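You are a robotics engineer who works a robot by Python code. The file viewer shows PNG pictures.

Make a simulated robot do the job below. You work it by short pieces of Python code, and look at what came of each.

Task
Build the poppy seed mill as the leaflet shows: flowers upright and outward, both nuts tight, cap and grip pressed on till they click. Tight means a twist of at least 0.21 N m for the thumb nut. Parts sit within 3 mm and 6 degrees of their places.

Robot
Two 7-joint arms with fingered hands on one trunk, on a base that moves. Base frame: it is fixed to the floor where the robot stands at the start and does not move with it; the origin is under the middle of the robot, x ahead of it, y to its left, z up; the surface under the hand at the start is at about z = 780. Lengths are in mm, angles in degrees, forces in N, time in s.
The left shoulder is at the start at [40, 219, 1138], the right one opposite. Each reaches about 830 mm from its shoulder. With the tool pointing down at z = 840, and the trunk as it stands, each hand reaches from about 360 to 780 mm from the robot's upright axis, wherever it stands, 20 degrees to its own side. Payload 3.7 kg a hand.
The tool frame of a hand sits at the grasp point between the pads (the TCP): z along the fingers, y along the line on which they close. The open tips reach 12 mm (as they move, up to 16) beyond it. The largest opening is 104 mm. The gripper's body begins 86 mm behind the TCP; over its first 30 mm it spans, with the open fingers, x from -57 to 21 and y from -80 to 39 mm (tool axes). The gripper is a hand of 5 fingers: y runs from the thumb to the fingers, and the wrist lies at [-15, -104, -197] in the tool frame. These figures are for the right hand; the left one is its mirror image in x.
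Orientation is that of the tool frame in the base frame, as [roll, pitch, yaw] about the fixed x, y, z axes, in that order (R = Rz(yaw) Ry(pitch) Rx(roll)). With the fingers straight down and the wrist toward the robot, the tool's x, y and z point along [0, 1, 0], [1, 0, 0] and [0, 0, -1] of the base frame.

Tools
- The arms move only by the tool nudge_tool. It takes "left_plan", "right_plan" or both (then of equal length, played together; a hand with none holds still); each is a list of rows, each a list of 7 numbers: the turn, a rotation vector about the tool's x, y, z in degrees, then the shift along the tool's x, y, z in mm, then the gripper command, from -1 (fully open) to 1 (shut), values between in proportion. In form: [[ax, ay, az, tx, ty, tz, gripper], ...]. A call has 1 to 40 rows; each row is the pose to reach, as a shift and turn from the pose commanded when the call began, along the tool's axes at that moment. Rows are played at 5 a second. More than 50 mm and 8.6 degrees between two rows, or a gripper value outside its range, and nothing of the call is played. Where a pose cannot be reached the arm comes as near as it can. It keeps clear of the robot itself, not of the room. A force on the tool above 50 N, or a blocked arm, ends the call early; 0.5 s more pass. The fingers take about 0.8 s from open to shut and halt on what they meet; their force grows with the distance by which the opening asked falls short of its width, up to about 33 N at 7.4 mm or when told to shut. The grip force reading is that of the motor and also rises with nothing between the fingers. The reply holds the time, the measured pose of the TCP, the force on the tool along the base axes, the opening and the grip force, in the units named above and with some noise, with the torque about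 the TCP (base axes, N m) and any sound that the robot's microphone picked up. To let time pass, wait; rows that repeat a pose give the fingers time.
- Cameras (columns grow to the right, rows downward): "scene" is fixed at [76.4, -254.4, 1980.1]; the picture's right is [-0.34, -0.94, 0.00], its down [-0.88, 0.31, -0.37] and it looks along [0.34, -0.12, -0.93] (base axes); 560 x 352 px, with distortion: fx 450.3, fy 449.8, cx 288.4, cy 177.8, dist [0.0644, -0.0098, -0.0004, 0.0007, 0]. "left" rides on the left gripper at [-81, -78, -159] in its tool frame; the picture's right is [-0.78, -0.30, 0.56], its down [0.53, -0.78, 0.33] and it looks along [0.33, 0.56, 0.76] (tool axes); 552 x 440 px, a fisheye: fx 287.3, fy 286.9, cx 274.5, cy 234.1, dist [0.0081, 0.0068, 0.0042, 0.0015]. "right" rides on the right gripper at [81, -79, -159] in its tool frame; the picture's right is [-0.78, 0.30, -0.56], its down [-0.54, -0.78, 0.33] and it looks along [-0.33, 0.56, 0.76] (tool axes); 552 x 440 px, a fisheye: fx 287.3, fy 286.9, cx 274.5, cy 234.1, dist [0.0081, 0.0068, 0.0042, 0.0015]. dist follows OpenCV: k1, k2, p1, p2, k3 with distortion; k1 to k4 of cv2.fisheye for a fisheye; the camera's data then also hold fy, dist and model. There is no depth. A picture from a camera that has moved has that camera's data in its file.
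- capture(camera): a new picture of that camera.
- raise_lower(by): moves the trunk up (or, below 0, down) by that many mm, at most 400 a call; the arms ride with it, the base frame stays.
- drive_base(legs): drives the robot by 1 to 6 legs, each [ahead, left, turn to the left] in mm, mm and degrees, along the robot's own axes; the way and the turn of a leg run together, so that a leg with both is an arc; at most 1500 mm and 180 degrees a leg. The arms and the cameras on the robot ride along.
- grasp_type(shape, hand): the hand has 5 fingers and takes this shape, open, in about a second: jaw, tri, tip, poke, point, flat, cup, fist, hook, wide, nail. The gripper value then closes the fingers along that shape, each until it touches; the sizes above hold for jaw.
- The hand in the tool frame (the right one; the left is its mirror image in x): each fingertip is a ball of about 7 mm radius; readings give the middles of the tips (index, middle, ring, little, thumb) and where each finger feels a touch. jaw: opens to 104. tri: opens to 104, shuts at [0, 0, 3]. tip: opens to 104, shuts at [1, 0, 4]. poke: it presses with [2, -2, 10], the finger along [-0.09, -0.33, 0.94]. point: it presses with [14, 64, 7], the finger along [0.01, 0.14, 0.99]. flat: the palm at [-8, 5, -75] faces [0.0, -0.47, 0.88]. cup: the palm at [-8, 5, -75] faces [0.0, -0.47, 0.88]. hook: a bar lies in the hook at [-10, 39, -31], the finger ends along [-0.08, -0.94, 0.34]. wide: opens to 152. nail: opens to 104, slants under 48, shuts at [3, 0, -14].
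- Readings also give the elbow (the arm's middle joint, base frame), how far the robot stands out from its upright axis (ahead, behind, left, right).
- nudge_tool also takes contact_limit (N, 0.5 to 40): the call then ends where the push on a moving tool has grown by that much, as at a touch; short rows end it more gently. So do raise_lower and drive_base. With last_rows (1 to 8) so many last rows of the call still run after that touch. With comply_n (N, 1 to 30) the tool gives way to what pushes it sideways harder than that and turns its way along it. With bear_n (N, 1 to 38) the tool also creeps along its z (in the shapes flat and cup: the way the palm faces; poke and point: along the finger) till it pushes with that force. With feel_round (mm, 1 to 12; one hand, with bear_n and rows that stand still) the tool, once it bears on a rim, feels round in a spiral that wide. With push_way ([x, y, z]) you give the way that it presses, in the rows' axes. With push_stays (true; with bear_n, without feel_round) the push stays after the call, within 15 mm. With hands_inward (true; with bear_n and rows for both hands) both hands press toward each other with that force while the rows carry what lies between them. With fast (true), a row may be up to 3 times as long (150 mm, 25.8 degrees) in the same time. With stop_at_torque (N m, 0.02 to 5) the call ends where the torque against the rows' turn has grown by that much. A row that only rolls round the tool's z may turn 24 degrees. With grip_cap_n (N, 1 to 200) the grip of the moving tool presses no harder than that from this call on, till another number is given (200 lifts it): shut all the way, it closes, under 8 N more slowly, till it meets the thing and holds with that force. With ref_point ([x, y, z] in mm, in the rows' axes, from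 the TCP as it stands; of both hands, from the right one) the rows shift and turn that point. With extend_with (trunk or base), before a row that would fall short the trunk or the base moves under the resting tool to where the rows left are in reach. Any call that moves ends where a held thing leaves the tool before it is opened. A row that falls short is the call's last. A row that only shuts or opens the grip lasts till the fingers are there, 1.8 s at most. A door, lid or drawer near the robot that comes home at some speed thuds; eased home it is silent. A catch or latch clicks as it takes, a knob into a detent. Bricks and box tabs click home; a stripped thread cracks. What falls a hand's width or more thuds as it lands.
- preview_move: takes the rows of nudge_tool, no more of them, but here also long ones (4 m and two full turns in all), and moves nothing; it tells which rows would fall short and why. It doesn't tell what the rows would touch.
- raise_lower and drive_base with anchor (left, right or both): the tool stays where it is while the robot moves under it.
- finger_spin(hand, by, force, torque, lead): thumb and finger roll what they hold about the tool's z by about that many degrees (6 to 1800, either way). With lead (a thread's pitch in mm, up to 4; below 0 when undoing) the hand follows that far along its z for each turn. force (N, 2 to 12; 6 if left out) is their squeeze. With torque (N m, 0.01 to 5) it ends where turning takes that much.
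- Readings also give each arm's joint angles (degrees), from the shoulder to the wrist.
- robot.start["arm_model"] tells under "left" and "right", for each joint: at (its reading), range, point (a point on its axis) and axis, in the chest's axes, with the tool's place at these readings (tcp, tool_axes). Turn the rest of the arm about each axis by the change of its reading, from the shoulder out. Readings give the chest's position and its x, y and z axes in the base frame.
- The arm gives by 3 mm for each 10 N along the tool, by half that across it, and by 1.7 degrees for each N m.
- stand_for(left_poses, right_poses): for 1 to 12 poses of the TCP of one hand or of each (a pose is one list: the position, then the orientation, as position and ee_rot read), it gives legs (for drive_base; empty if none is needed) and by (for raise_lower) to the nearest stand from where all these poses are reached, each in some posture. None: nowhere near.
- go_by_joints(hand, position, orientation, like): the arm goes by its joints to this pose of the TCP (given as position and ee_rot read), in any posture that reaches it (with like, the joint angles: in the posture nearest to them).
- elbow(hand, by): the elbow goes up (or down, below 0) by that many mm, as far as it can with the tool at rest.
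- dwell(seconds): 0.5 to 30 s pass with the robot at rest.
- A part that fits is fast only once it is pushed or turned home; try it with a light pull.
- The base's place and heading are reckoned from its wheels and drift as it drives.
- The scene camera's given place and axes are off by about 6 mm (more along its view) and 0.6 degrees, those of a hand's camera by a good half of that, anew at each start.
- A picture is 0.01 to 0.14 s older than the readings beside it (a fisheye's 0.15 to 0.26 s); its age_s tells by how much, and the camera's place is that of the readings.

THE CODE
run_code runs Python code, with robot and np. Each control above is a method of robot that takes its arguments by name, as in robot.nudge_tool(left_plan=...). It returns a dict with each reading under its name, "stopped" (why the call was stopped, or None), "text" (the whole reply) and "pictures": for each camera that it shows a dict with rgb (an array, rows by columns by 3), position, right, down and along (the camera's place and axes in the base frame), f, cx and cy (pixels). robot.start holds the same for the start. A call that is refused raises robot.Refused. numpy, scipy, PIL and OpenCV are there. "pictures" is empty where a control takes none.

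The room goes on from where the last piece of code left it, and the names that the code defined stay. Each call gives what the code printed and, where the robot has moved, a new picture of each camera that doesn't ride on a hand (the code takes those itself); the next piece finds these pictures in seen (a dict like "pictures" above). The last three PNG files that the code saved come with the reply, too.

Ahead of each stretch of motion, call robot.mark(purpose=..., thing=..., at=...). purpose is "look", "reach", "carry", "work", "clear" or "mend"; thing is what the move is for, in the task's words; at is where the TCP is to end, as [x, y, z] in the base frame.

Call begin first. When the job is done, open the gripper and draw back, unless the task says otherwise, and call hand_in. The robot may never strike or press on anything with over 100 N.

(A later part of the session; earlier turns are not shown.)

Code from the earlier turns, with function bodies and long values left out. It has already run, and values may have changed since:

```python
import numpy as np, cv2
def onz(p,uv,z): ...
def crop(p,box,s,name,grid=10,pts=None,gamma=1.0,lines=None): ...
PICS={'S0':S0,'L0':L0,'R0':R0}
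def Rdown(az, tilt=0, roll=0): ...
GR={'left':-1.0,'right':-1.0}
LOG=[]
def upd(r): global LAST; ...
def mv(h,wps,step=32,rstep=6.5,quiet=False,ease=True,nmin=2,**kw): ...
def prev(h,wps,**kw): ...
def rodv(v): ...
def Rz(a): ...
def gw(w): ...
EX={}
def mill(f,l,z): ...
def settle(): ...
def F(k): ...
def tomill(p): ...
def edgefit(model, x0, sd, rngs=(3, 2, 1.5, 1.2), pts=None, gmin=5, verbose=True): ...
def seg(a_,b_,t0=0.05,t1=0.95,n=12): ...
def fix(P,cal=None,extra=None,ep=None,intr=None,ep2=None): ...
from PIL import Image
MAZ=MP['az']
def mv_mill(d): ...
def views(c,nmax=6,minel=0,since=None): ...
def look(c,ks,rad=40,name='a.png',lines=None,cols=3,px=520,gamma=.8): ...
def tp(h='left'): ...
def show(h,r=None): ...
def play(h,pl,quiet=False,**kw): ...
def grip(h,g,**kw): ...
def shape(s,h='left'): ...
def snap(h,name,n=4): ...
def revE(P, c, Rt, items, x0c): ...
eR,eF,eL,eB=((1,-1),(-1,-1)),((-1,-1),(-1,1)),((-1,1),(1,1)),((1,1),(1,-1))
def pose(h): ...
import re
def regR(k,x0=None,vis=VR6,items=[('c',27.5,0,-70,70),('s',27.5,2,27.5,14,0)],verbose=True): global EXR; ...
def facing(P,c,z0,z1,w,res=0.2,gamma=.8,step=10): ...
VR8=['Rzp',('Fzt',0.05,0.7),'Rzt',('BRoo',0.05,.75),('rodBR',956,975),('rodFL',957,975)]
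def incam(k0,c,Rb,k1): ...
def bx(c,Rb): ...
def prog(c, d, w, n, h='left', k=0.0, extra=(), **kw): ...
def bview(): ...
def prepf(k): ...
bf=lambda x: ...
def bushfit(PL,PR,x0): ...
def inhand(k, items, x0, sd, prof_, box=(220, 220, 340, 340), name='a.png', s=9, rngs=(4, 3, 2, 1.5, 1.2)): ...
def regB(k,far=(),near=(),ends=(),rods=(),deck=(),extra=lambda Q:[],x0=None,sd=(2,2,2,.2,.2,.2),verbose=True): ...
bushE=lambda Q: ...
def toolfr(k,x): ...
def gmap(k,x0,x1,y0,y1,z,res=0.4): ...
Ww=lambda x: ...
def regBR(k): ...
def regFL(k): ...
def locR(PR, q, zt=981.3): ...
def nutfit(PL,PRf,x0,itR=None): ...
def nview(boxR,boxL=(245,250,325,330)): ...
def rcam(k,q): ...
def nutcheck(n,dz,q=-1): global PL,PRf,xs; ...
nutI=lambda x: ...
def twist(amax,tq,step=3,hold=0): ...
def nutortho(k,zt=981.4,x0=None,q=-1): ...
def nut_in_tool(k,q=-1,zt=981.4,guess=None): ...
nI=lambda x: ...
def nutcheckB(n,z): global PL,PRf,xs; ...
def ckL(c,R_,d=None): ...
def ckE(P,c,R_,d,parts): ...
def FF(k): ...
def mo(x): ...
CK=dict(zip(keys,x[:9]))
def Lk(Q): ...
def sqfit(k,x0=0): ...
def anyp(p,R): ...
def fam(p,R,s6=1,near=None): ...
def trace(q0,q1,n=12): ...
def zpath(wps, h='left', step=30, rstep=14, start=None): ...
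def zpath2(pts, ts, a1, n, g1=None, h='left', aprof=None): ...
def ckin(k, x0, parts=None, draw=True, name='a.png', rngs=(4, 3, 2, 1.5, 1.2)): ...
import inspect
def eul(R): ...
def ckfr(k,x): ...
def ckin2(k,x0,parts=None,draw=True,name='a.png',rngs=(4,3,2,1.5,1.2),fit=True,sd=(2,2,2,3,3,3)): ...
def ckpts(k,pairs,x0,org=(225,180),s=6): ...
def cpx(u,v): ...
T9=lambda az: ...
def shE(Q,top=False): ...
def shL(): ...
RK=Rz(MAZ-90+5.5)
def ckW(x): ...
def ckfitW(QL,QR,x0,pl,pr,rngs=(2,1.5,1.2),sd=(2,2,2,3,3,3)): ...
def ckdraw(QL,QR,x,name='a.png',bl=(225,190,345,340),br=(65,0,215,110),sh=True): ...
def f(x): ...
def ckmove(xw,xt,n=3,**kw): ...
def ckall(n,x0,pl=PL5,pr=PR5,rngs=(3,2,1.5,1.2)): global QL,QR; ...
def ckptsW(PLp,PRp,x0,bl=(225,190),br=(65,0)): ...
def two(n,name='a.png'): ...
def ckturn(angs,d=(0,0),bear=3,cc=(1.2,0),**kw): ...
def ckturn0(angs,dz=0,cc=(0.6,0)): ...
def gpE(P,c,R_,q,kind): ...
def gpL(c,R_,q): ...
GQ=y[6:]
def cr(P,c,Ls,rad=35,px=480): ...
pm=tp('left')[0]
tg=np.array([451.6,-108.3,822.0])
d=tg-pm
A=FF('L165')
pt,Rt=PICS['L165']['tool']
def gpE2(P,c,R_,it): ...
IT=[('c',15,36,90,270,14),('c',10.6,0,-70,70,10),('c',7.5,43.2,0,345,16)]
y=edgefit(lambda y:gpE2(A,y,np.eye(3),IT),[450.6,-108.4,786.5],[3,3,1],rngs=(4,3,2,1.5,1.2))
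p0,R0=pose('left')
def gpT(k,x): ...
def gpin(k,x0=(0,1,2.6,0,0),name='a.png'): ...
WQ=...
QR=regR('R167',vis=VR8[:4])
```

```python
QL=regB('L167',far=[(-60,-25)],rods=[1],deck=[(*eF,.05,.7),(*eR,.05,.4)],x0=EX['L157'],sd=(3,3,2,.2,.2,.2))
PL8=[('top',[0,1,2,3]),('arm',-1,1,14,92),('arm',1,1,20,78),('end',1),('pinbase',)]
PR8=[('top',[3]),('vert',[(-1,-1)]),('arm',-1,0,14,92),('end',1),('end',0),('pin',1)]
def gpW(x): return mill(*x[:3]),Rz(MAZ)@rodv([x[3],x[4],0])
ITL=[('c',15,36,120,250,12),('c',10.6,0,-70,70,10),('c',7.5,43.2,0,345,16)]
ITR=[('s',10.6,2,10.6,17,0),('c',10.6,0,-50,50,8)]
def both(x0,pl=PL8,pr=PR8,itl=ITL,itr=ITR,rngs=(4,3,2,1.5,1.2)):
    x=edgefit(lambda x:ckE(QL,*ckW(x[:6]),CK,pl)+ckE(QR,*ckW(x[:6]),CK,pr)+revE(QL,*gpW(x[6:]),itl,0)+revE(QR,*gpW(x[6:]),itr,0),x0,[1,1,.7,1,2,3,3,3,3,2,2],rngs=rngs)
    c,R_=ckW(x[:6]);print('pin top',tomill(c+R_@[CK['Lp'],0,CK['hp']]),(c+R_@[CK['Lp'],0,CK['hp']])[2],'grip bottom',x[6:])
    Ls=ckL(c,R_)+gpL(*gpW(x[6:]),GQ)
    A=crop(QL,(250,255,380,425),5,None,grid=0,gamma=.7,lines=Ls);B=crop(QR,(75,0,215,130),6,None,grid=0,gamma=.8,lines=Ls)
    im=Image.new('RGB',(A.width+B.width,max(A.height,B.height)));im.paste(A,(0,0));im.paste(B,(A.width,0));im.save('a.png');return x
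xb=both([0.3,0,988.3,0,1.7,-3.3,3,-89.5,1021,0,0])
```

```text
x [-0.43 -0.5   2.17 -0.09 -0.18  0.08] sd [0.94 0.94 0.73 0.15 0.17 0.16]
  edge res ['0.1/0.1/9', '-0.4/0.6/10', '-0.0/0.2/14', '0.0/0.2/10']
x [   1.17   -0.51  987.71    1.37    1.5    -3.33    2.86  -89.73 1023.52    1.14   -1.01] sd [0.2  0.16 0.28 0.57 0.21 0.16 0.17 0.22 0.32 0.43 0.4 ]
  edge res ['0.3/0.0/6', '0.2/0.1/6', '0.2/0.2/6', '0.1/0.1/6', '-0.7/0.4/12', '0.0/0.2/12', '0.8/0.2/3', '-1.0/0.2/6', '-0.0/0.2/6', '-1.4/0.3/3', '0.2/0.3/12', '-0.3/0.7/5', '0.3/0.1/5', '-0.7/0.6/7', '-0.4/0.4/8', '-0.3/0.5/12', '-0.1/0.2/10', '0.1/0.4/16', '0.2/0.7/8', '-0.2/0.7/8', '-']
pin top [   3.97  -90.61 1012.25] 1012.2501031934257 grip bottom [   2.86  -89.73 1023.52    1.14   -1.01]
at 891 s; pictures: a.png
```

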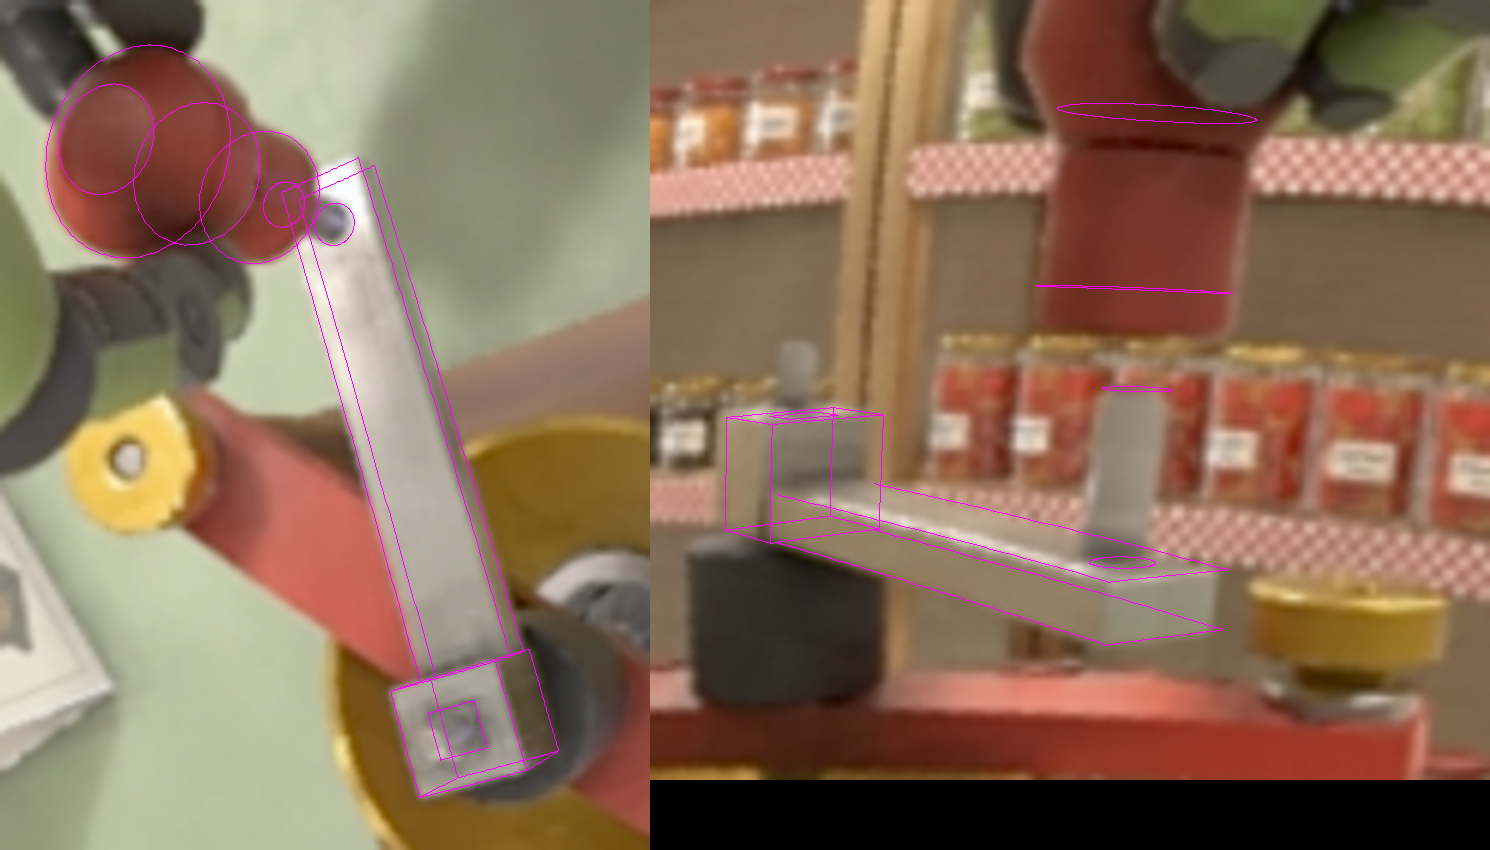

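```python
def pinfit(x0,itl=True,rngs=(2.5,2,1.5,1.2),name='a.png',pinvis=True):
    def mo(x):
        R_=RK@rodv([0,0,x[5]])@rodv([x[3],x[4],0]);c=mill(*x[:3])-R_@[CK['Lp'],0,7];g=gpW(x[6:11]);r0=x[11]
        E=ckE(QL,c,R_,CK,[('arm',-1,1,30,92),('arm',1,1,30,78),('end',1)]+([('pinbase',)] if pinvis else []))+ckE(QR,c,R_,CK,[('arm',-1,0,50,92),('end',1),('end',0),('pin',1)])
        E+=[(QR,c+seg([CK['L'],8,0],[CK['L'],8,7],.2,.8,4)@R_.T),(QR,c+seg([CK['L'],-8,0],[CK['L'],-8,7],.2,.8,4)@R_.T)]
        return E+revE(QL,*g,[('c',r0,0,-70,70,12),('c',x[12],x[13],120,250,12)],0)+revE(QR,*g,[('s',r0,2,r0,17,0),('c',r0,0,-50,50,8)],0)
    x=edgefit(mo,x0,[3,3,2,1,1,2,3,3,3,1,1,.5,.5,3],rngs=rngs)
    R_=RK@rodv([0,0,x[5]])@rodv([x[3],x[4],0]);c=mill(*x[:3])-R_@[CK['Lp'],0,7];t=c+R_@[CK['Lp'],0,CK['hp']];print('pin top',tomill(t),'grip bottom',x[6:11],'hub',tomill(c))
    Ls=ckL(c,R_)+gpL(*gpW(x[6:]),[x[11],19.6,x[12],x[13],7.5,x[13]+7.2])
    A=crop(QL,(255,260,335,330),9,None,grid=0,gamma=.7,lines=Ls);B=crop(QR,(120,10,200,120),8,None,grid=0,gamma=.8,lines=Ls)
    im=Image.new('RGB',(A.width+B.width,max(A.height,B.height)));im.paste(A,(0,0));im.paste(B,(A.width,0));im.save(name);return x
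xp=pinfit([3.8,-90,992.3,0.5,1.5,-3.3,4.5,-91,1018.7,0,0,10.6,15,38])
```

```text
x [   5.27  -87.61  991.73    0.07    2.17   -2.51    3.19  -91.21 1018.09   -0.26   -0.08   10.52   14.9    40.26] sd [0.22 0.43 0.15 0.69 0.44 0.37 0.24 0.33 0.19 0.72 0.72 0.09 0.43 0.8 ]
  edge res ['-0.3/0.2/12', '0.2/0.2/12', '0.5/0.0/1', '0.1/1.0/5', '-0.0/0.3/12', '-0.5/0.8/5', '0.1/0.1/5', '-0.7/0.6/8', '0.3/0.3/8', '-0.7/0.1/4', '0.4/0.1/4', '0.2/0.8/9', '-0.1/0.4/10', '-0.0/0.3/8', '0.1/0.4/8', '-0.0/0.4/8']
pin top [   5.28  -88.36 1011.63] grip bottom [   3.19  -91.21 1018.09   -0.26   -0.08] hub [  0.59   1.94 988.12]
at 891 s; pictures: a.png
```

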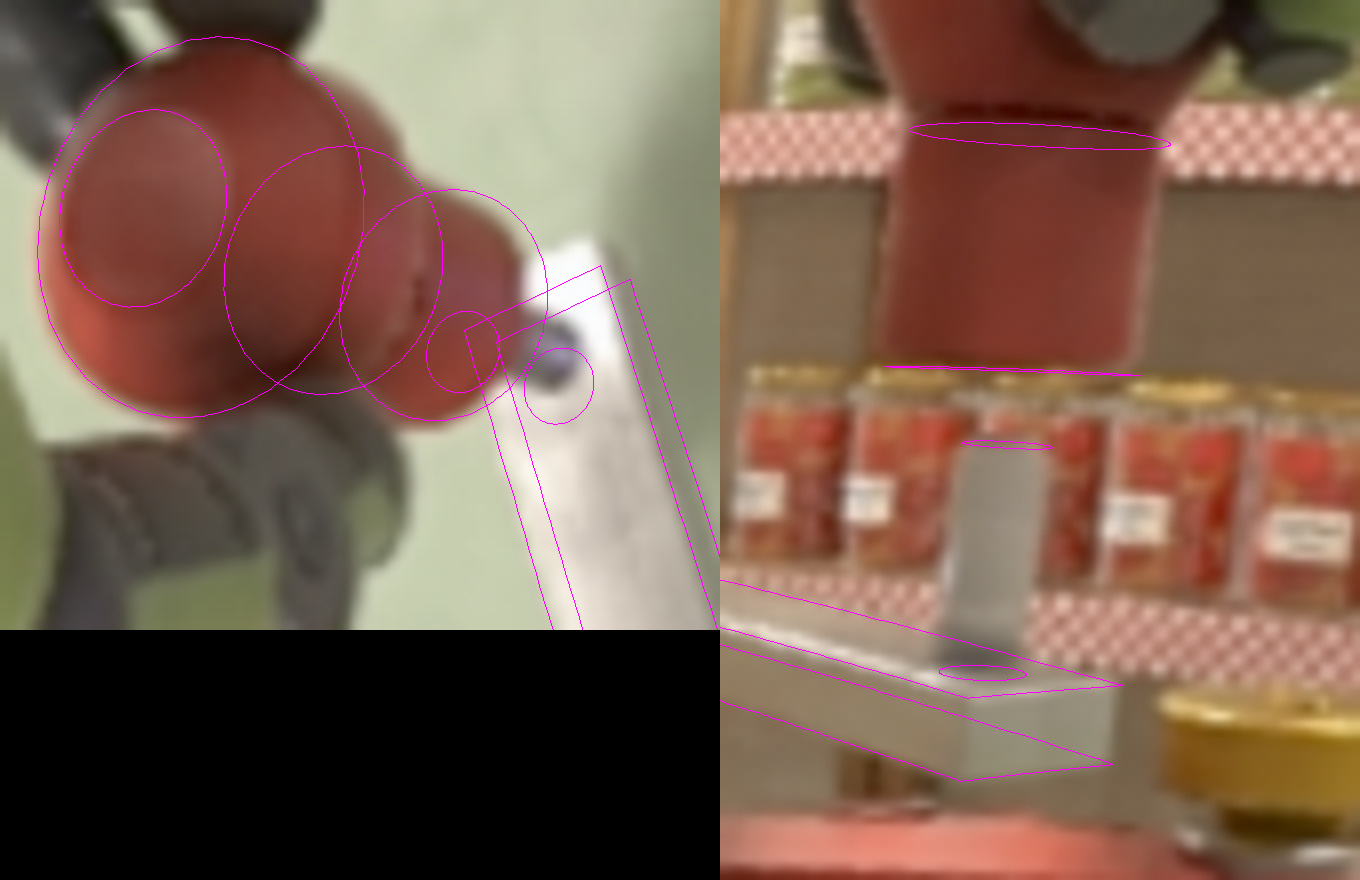

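```python
p0,R0=pose('left');pm=tp('left')[0];cb=pm-[0,0,36];W=rodv(Rz(MAZ)@np.array([1.8,0,0]));ax=W@np.array([0,0,1.]);print(mv_mill(ax))
d0=mill(0.55,0,0)-mill(0,0,0)+(W-np.eye(3))@(pm-cb)
robot.mark(purpose='carry',thing='grip',at=[float(v) for v in pm+d0-[0,0,26]])
pl=[(p0+d0-[0,0,1.5],W@R0,1),(p0+d0-[0,0,4],W@R0,1)]+[(p0+d0-[0,0,6]-ax*z,W@R0,1) for z in (0,1.5,3,5,8,11,14,16,18,20,22)]
r=play('left',pl,contact_limit=3)
settle();show('left');snap('left','L168');snap('right','R168')
def two2(n,bl=(245,250,345,350),br=(75,0,215,130),name='a.png'):
    A=crop(fix(PICS['L%d'%n]),bl,6,None,grid=0,gamma=.7);B=crop(fix(PICS['R%d'%n]),br,6,None,grid=0,gamma=.8)
    im=Image.new('RGB',(A.width+B.width,max(A.height,B.height)));im.paste(A,(0,0));im.paste(B,(A.width,0));im.save(name)
two2(168)
```

```text
[ 0.   -0.03  1.  ]
t 893.6 stop  | left [ 356.7 -550.8 1030.4] mill [  3.9 -91.6] F [-0.7, -0.4, 2.7] T [0.0, -0.01, -0.04] w 24.6 gf 10.4
    left_touch : [[-6.8, 14.4, 4.1], [6.7, 15.2, 3.7], None, None, [1.0, -14.7, 3.8]]
t 895.1 stop  | left [ 356.7 -550.7 1030.5] mill [  3.9 -91.5] F [-0.77, -0.91, 1.56] T [0.01, 0.02, 0.0] w 24.6 gf 10.2
    left_touch : [[-6.9, 15.4, 3.7], [6.4, 15.1, 4.1], None, None, [1.5, -14.8, 4.5]]
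at 899 s; pictures: scene, a.png
```

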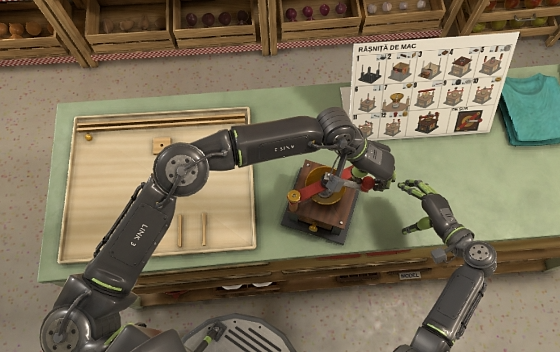

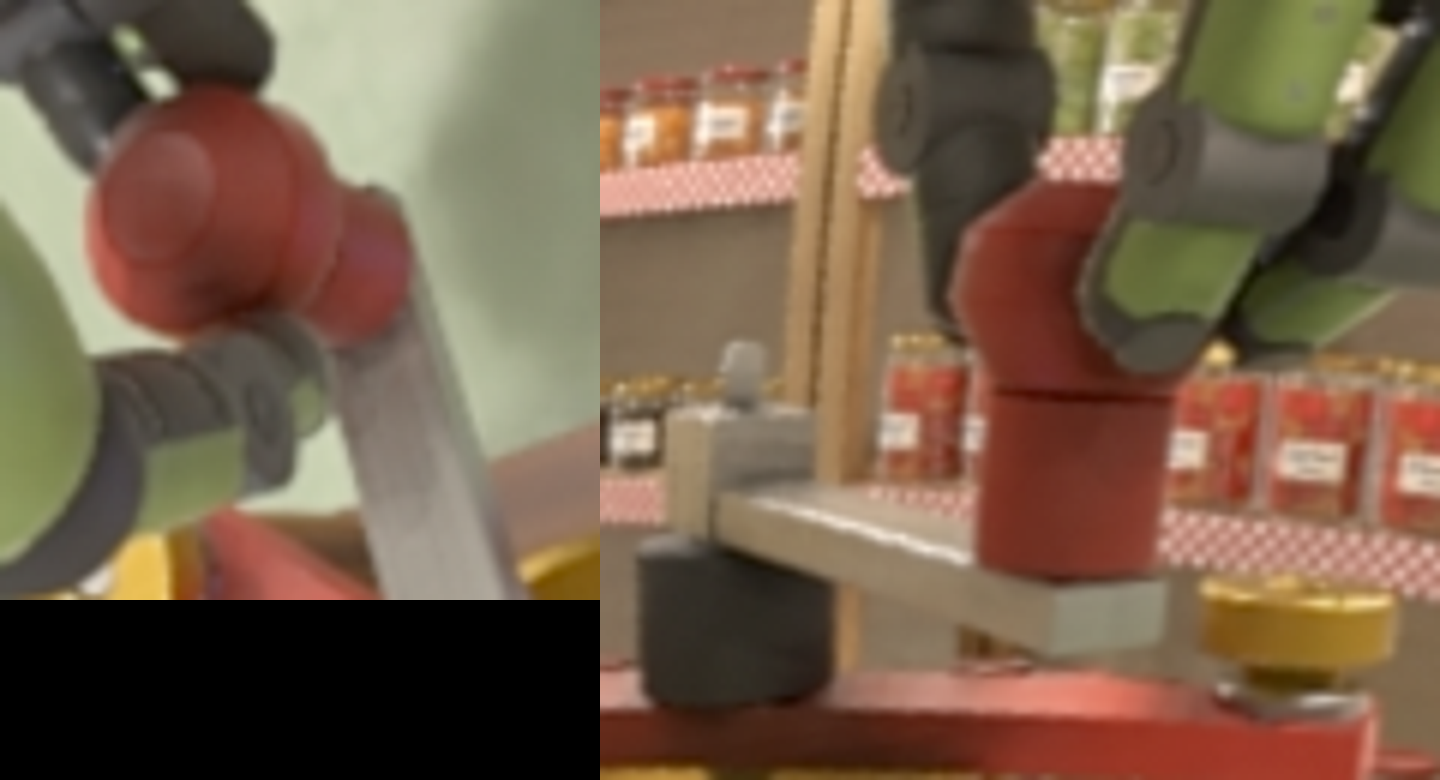

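```python
robot.mark(purpose='work',thing='grip',at=[float(v) for v in mill(0.3,-91,1025)])
p0,R0=pose('left');d=mill(-3.6,0.6,0)-mill(0,0,0)
def snd(r):
    print([l for l in r['text'].split('\n') if re.search('sound|click|hear|micro|crack|thud',l)])
r=play('left',[(p0+d*.5+[0,0,.3],R0,1),(p0+d+[0,0,.3],R0,1),(p0+d+[0,0,.3],R0,1)],grip_cap_n=16);snd(r)
r=play('left',[(p0+d-[0,0,z],R0,1) for z in (1.5,3,4.5,6,7.5,9,10.5,12)],contact_limit=16);snd(r)
snap('right','R169');snap('left','L169');print(LAST['left_fingertips']);two2(169)
```

```text
t 900.0 stop  | left [ 353.9 -547.4 1029.6] mill [ -0.4 -90.7] F [-0.3, -2.0, 2.8] T [0.02, -0.03, -0.01] w 24.0 gf 15.8
    left_touch : [[-7.4, 15.5, 3.6], [6.9, 14.2, 3.8], None, None, [1.5, -15.3, 3.1]]
[]
t 903.0 stop  | left [ 355.1 -548.9 1025.4] mill [  1.5 -91.1] F [-1.3, -2.5, 12.9] T [0.06, -0.03, -0.06] w 25.7 gf 15.9
    left_touch : [[-7.0, 16.2, 3.8], [7.2, 15.4, 5.0], None, None, [0.7, -13.2, 3.6]]
[]
[[-8.9, 20.8, 3.2], [9.2, 18.3, 2.9], [24.7, -4.2, -65.2], [37.2, -5.3, -70.4], [-0.3, -19.5, 1.8]]
at 903 s; pictures: scene, a.png
```

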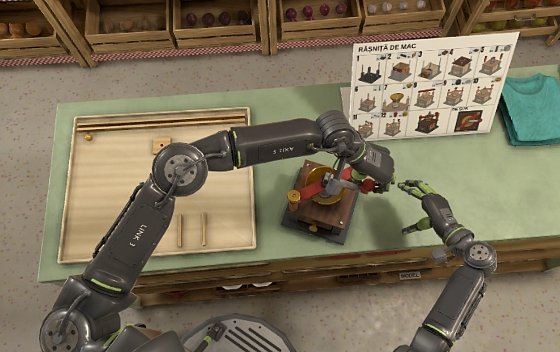

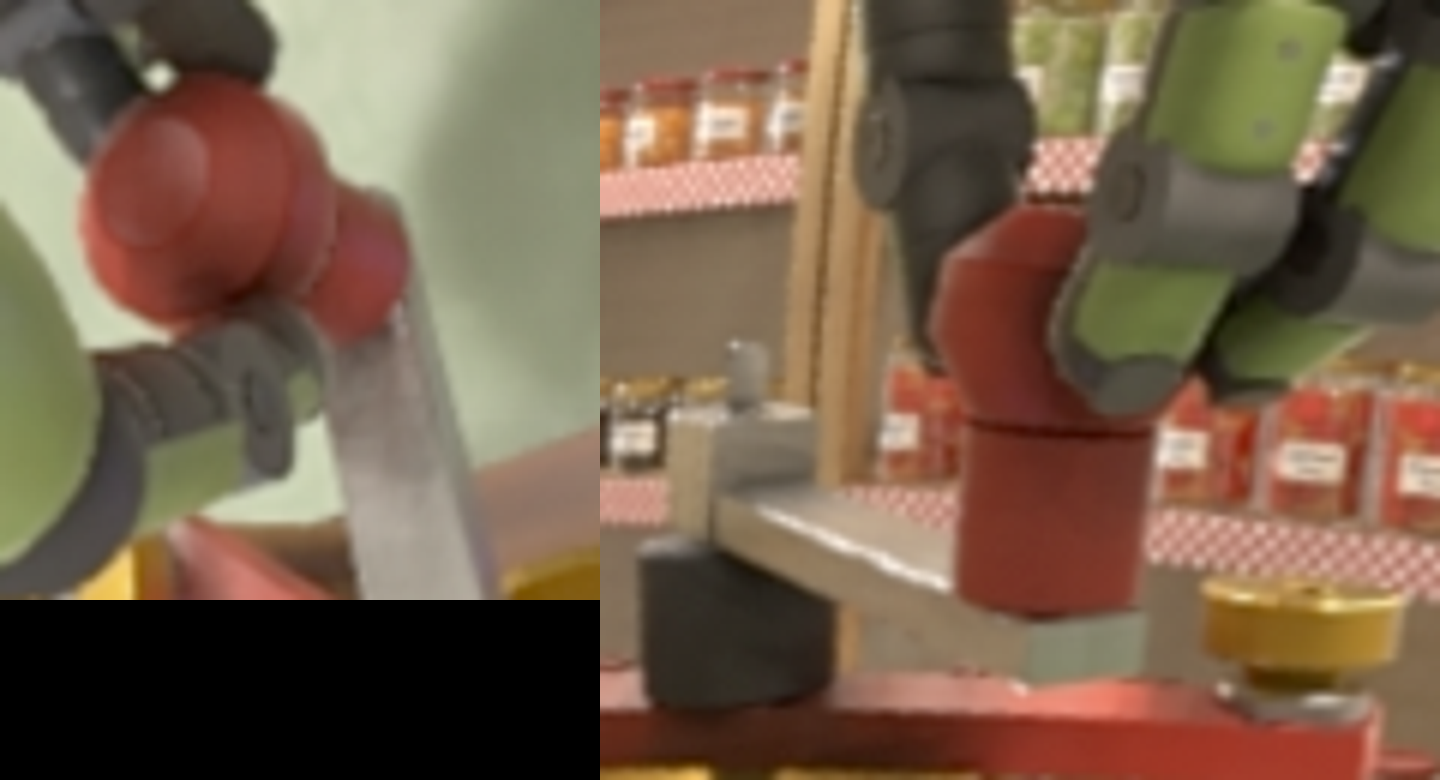

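```python
print(r['text']); print(list(r.keys()))
ims=[crop(fix(PICS[k]),(125,80,180,125),12,None,grid=0,gamma=.7) for k in('R168','R169')]
im=Image.new('RGB',(1320,540));[im.paste(q,(660*i,0)) for i,q in enumerate(ims)];im.save('a.png')
```

```text
t: 903.0
left_position: [354.9, -549.4, 1024.9]
left_ee_rot: [-178.6, -0.5, -30.2]
left_wrist_force: [-1.3, -2.5, 12.9]
left_wrist_torque: [0.06, -0.03, -0.06]
left_grip_width: 25.7
left_gripper_force: 15.9
left_shape: tri
left_fingertips: [[-8.9, 20.8, 3.2], [9.2, 18.3, 2.9], [24.7, -4.2, -65.2], [37.2, -5.3, -70.4], [-0.3, -19.5, 1.8]]
left_touch: [[-7.0, 16.2, 3.8], [7.2, 15.4, 5.0], -, -, [0.7, -13.2, 3.6]]
left_joint angles: [107.4, 4.6, -116.2, 53.3, -42.9, 50.1, 146.7]
left_elbow: [423.8, -174.8, 1260.0]
right_position: [304.1, -653.6, 887.7]
right_ee_rot: [153.8, -28.4, 87.1]
right_wrist_force: [1.1, 0.5, 0.1]
right_wrist_torque: [-0.02, -0.01, 0.01]
right_grip_width: 103.8
right_gripper_force: 0.0
right_shape: jaw
right_fingertips: [[5.9, 57.9, 2.6], [-11.4, 59.3, 4.1], [-28.0, 59.2, -0.1], [-42.8, 57.3, -19.2], [-0.5, -59.3, 2.0]]
right_joint angles: [55.1, 19.8, -22.1, 38.0, 93.9, -67.9, -49.0]
right_elbow: [-39.4, -469.8, 1015.3]
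left joints allow a turn about the tool's z of: [20.0, -20.0]
trunk travel left (down, up): [-409.0, 62.0]
robot x, y, heading: [32.4, -41.7, -52.4]
stands out: [734.0, 336.0, 304.0, 404.0]
chest position: [31.0, -43.5, 1172.9]
chest axes: [[0.6112, -0.7915, -0.0023], [0.7915, 0.6111, 0.0016], [0.0001, -0.0028, 1.0]]
['stopped', 'text', 't', 'left_position', 'left_ee_rot', 'left_wrist_force', 'left_wrist_torque', 'left_grip_width', 'left_gripper_force', 'left_shape', 'left_fingertips', 'left_touch', 'left_joint angles', 'left_elbow', 'right_position', 'right_ee_rot', 'right_wrist_force', 'right_wrist_torque', 'right_grip_width', 'right_gripper_force', 'right_shape', 'right_fingertips', 'right_joint angles', 'right_elbow', "left joints allow a turn about the tool's z of", 'trunk travel left (down, up)', 'robot x, y, heading', 'stands out', 'chest position', 'chest axes', 'pictures']
at 903 s; pictures: a.png
```

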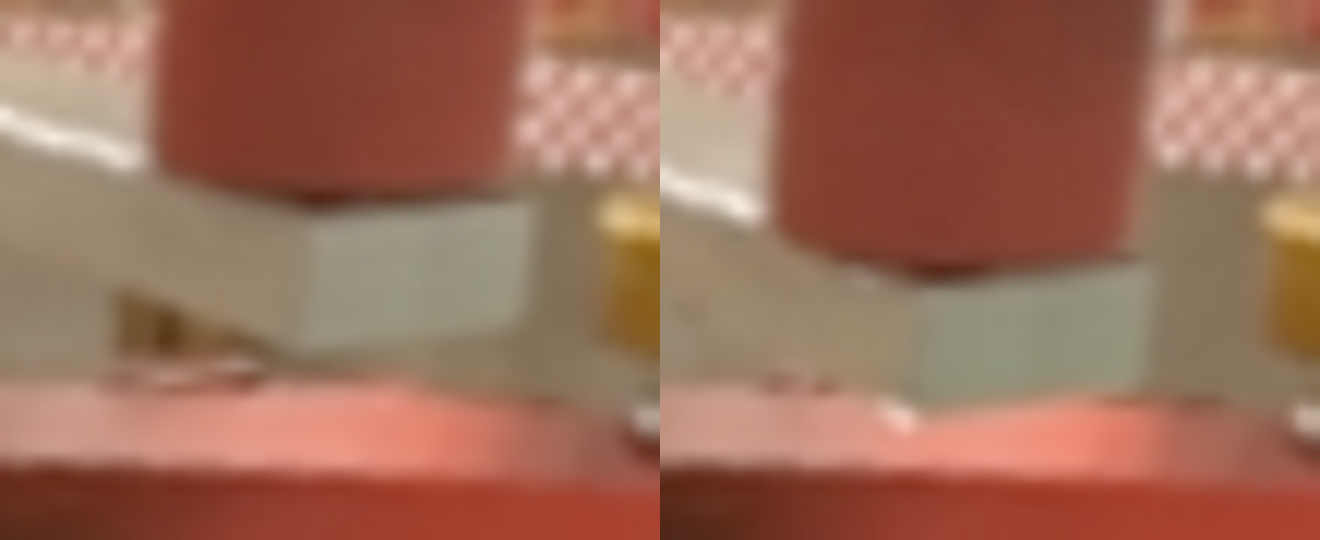

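```python
print({k for L_ in LOG for k in L_ if k not in robot.start and 'stopped in' not in k})
print([(L_.get('t'),k,v) for L_ in LOG for k,v in L_.items() if 'sound' in k or 'heard' in k])
p0,R0=pose('left')
r=play('left',[(p0-[0,0,z],R0,1) for z in (2,4,6,8)],contact_limit=10);snd(r)
snap('right','R170');snap('left','L170');print(LAST['left_fingertips']);two2(170)
```

```text
{'left_touch', 'right_mean force', 'strokes', 'fingers rolled', "left joints allow a turn about the tool's z of", "right joints allow a turn about the tool's z of", 'left_mean force'}
[]
t 904.4 stop  | left [ 354.3 -546.3 1011.8] mill [ -0.7 -89.6] F [0.5, -0.5, 3.4] T [0.01, -0.04, 0.01] w 22.3 gf 15.8
    left_touch : [[-5.2, 11.2, 2.4], [6.1, 11.8, 2.0], None, None, [0.0, -8.0, 1.2]]
[]
[[-7.9, 15.2, 3.3], [8.7, 15.4, 1.7], [24.7, -4.2, -65.2], [37.2, -5.3, -70.4], [-1.9, -12.6, 0.8]]
at 906 s; pictures: scene, a.png
```

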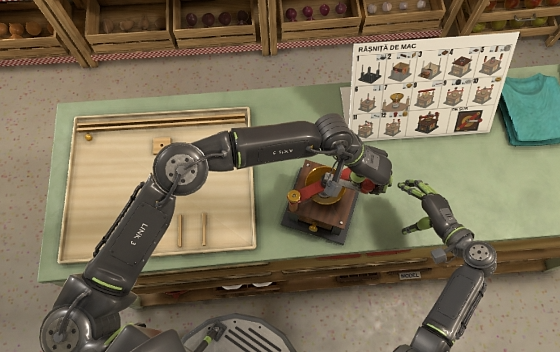

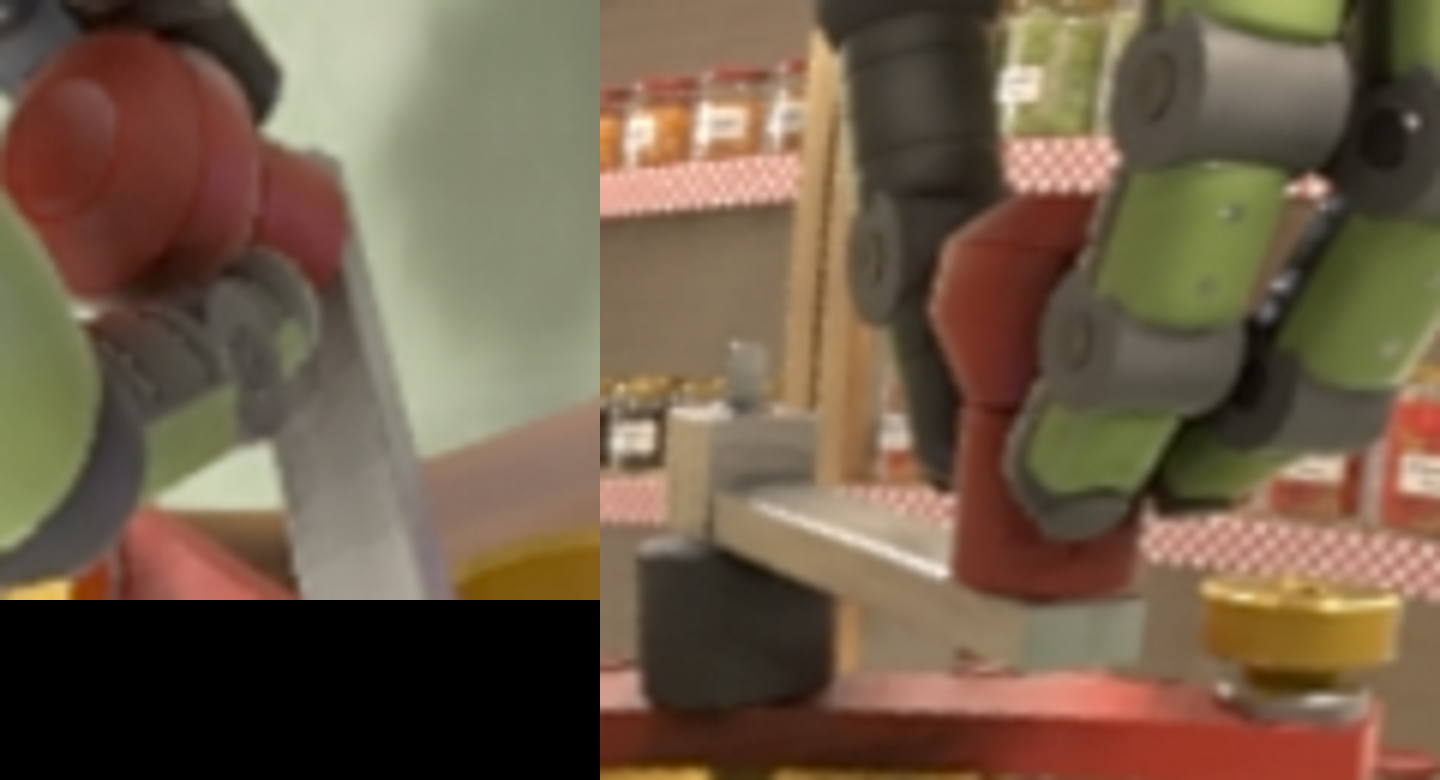

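```python
known=set(robot.start.keys())|{'left_touch','right_mean force','left_mean force','strokes','fingers rolled'}
import collections
cnt=collections.Counter()
for L_ in LOG:
    for l in (L_.get('text') or '').split('\n'):
        k=l.split(':')[0]
        if k not in known and 'joints allow' not in k: cnt[re.sub(r'[-\d.]+','#',l)[:160]]+=1
for k,v in cnt.most_common(): print(v,k)
print(len(LOG)); print([k for k in robot.start])
print([(L_['t'],L_.get('left_wrist_force'),L_.get('left_mean force')) for L_ in LOG[-6:]])
```

```text
28 stopped in row # (left hand): the force on the tool changed by as much as was asked; the commanded pose now lies on the row's line, as far along as the tool got
2 stopped in row # (left hand): the torque grew by the amount asked; the commanded pose is now the measured one
1 stopped in row # (left hand): the held thing left the tool; the commanded pose is now the measured one
354
['stopped', 'text', 't', 'left_position', 'left_ee_rot', 'left_wrist_force', 'left_wrist_torque', 'left_grip_width', 'left_gripper_force', 'left_shape', 'left_fingertips', 'left_joint angles', 'left_elbow', 'right_position', 'right_ee_rot', 'right_wrist_force', 'right_wrist_torque', 'right_grip_width', 'right_gripper_force', 'right_shape', 'right_fingertips', 'right_joint angles', 'right_elbow', 'trunk travel left (down, up)', 'robot x, y, heading', 'stands out', 'chest position', 'chest axes', 'pictures', 'arm_model']
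[(890.6, [0.3, 1.5, -0.5], [0.26, -0.12, -0.25]), (893.6, [-0.7, -0.4, 2.7], None), (895.1, [-0.1, -0.7, 1.5], [-0.77, -0.91, 1.56]), (900.0, [-0.3, -2.0, 2.8], None), (903.0, [-1.3, -2.5, 12.9], None), (904.4, [0.5, -0.5, 3.4], None)]
at 906 s; pictures: none, as the robot has not moved
```

```python
p0,R0=pose('left')
robot.mark(purpose='work',thing='grip',at=[float(v) for v in mill(-0.6,-93.5,1045)])
Rp=Rdown(238,15);tipP=np.array([-2,-2,3.]);TOPG=mill(-0.6,-93.5,1035)
hov=TOPG+[0,0,7+16]-Rp@tipP
prev('left',[(hov,Rp,None),(hov-[0,0,30],Rp,None)])
play('left',[(p0+[0,0,0.5],R0,gw(30)),(p0+[0,0,1.5],R0,gw(48)),(p0+[0,0,10],R0,gw(56))])
mv('left',[(p0+[0,0,34],Rdown(239,5),gw(66)),(hov,Rp,gw(70))])
shape('poke');settle();show('left');print(LAST['left_fingertips']);snap('right','R171');snap('left','L171');two2(171,bl=(235,240,345,350))
```

```text
5 every row is in reach
left fingertips at the last pose, as now bent (base frame): [[338.0, -560.0, 1027.0], [353.0, -569.0, 1028.0], [385.0, -547.0, 1088.0], [397.0, -550.0, 1093.0], [359.0, -540.0, 1022.0]]
t 908.0 stop  | left [ 354.6 -546.7 1019.8] mill [ -0.3 -89.7] F [0.5, 0.3, -0.1] T [0.0, -0.01, -0.01] w 54.6 gf 0.0
t 909.4 stop  | left [ 354.2 -550.2 1057.9] mill [  1.6 -92.7] F [-0.2, 1.0, 1.0] T [-0.03, -0.02, 0.06] w 67.5 gf 0.0
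t 911.5 stop  | left [ 354.9 -549.9 1056.9] mill [  2. -92.] F [0.19, 0.22, -0.23] T [0.0, 0.03, 0.01] w 0.0 gf 0.0
[[-3.5, 0.5, 3.2], [8.8, -4.0, -47.3], [25.1, -6.8, -56.0], [36.8, -8.5, -61.8], [-8.2, -3.5, -40.5]]
at 912 s; pictures: scene, a.png
```

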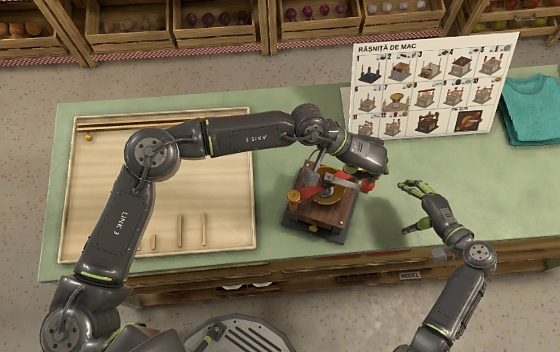

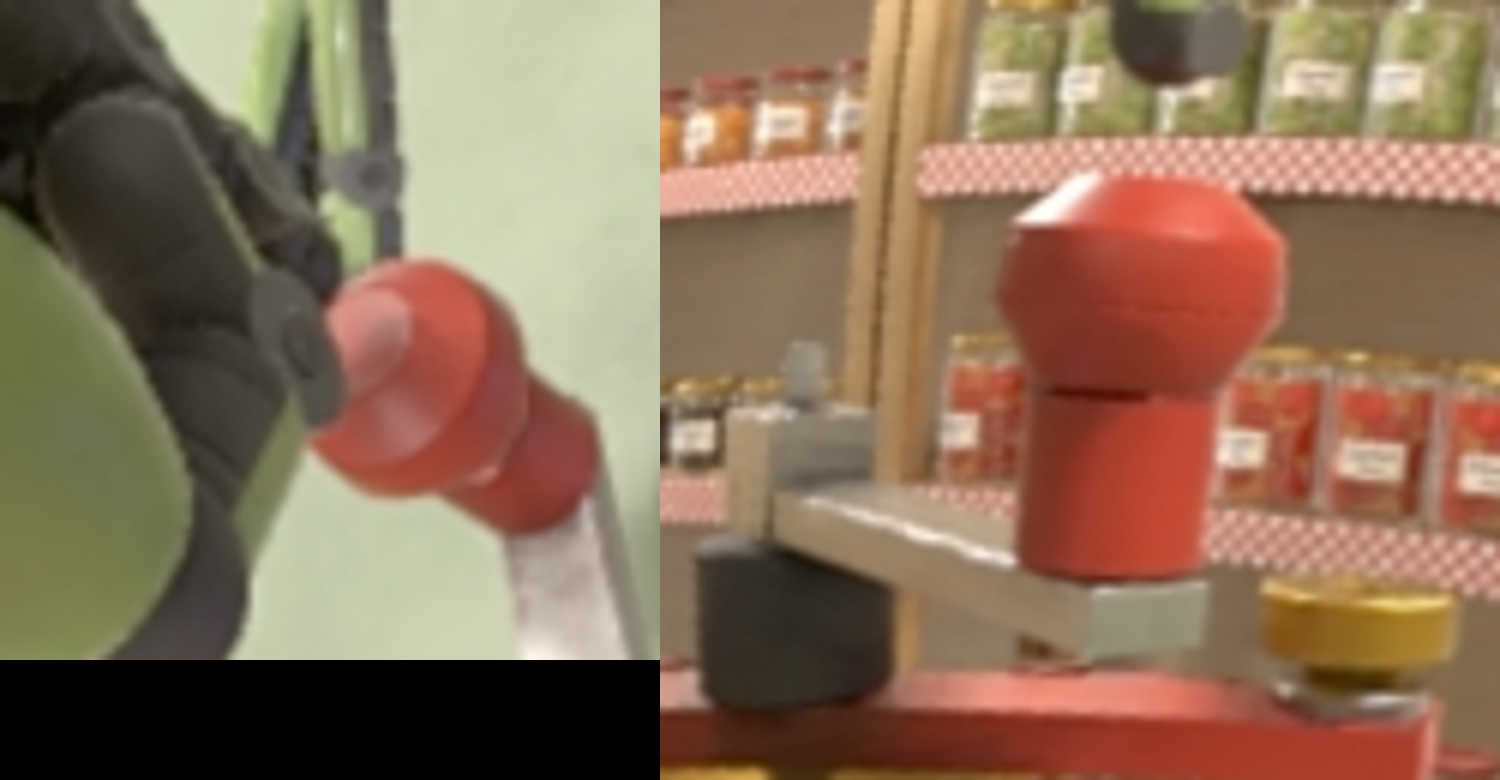

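```python
A=fix(prepf('L171'));pt,Rt=PICS['L171']['tool'];tip=pt+Rt@np.array([-3.5+.3,0.5+1.2,3.2])
y=edgefit(lambda y:revE(A,np.r_[y,tip[2]-18.2],np.eye(3),[('c',7.5,0,-110,110,12),('c',15,-7.2,-100,100,14)],0),onz(A,(235+362/6-.5,240+340/6-.5),tip[2]-18.2)[:2],[3,3])
e=np.r_[y,tip[2]]-tip;print('offset (mill)',mv_mill(e))
p0,R0=pose('left');d=np.clip(e,-3,3)+(mill(0,-1,0)-mill(0,0,0))
r=play('left',[(p0+d*min(1,z/6)-[0,0,z],R0,GR['left']) for z in (3,6,8,10,12,14,16,18,20,22,24,26,28,30)],contact_limit=22);snd(r)
snap('right','R172');snap('left','L172');print(LAST['left_fingertips']);two2(172,bl=(235,240,345,350))
```

```text
x [ 354.53 -551.84] sd [0.18 0.22]
  edge res ['0.8/0.5/10', '-0.2/0.5/14']
offset (mill) [3.83 1.01 0.  ]
t 914.7 stop  | left [ 355.8 -554.9 1040.9] mill [  5.7 -95.4] F [-0.3, -0.1, 17.0] T [-0.05, 0.21, -0.03] w 0.0 gf 0.1
    left_touch : [[-5.1, 3.5, 11.5], None, None, None, None]
[]
[[-2.2, 0.7, 2.8], [8.8, -4.0, -47.3], [25.1, -6.8, -56.0], [36.8, -8.5, -61.8], [-6.8, -2.7, -40.9]]
at 919 s; pictures: scene, a.png
```

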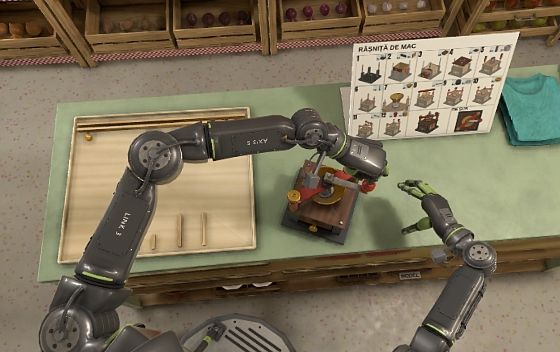

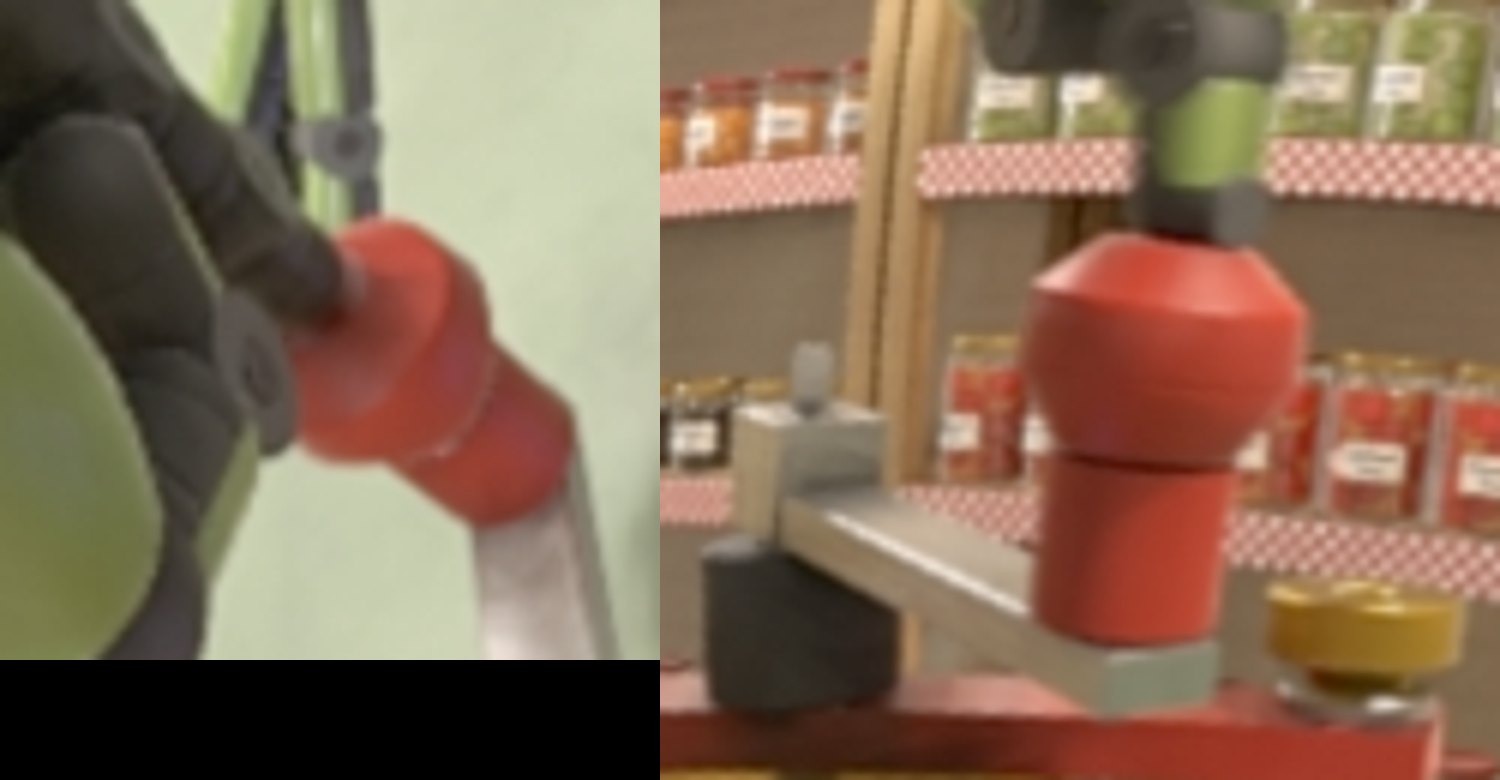

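```python
S=F('S_ck');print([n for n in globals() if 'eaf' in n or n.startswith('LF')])
# leaflet panel 12 and 11 roughly, from the scene picture
for uv in ((428,122),(467,118),(392,126),(365,128),(440,85)): print(uv,[onz(S,uv,z).round(0) for z in (800,850,900)])
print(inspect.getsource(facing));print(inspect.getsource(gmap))
```

```text
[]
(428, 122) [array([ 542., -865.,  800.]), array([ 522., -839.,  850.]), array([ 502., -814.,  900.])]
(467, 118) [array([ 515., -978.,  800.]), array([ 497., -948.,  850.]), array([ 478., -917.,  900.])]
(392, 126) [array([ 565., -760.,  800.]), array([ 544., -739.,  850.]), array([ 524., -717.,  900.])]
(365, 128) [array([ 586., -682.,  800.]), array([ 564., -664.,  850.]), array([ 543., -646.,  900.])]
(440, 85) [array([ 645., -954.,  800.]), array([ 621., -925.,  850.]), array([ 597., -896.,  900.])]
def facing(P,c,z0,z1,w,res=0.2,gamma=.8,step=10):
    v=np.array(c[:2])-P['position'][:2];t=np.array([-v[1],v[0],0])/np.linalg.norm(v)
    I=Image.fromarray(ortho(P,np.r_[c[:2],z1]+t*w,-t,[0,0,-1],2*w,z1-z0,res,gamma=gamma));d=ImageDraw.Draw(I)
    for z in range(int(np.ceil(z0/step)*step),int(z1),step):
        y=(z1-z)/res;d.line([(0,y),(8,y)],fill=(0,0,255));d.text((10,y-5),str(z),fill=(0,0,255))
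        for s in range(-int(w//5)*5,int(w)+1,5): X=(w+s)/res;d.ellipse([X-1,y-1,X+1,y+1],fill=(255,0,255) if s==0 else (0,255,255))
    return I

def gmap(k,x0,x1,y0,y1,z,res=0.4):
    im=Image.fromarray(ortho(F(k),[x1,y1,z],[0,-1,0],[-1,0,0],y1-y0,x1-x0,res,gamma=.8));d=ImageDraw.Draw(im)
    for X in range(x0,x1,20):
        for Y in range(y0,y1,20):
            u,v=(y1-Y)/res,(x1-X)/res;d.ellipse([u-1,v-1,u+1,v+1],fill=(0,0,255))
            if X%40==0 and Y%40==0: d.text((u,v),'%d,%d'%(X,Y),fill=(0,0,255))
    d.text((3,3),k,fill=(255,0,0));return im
at 919 s; pictures: none, as the robot has not moved
```

```python
c12=np.array([532,-852,825.]);v=views(c12,14);print([(d,k) for d,k,_ in v])
ks=[k for d,k,_ in v[:6]]
look(c12,ks,rad=110,name='a.png',cols=3,px=500,gamma=1)
import os;print([f for f in os.listdir('.') if f.endswith('png')])
```

```text
[(389, 'R2'), (389, 'R3'), (455, 'L111'), (465, 'L109'), (467, 'L110'), (469, 'L139'), (469, 'L140'), (471, 'L143'), (474, 'R29'), (474, 'R30'), (474, 'R31'), (474, 'R32'), (474, 'R34'), (474, 'R40')]
['cmp.png', 'a.png', 'c.png', 'scene.png', 'left.png', 'b.png', 'right.png']
at 919 s; pictures: a.png
```

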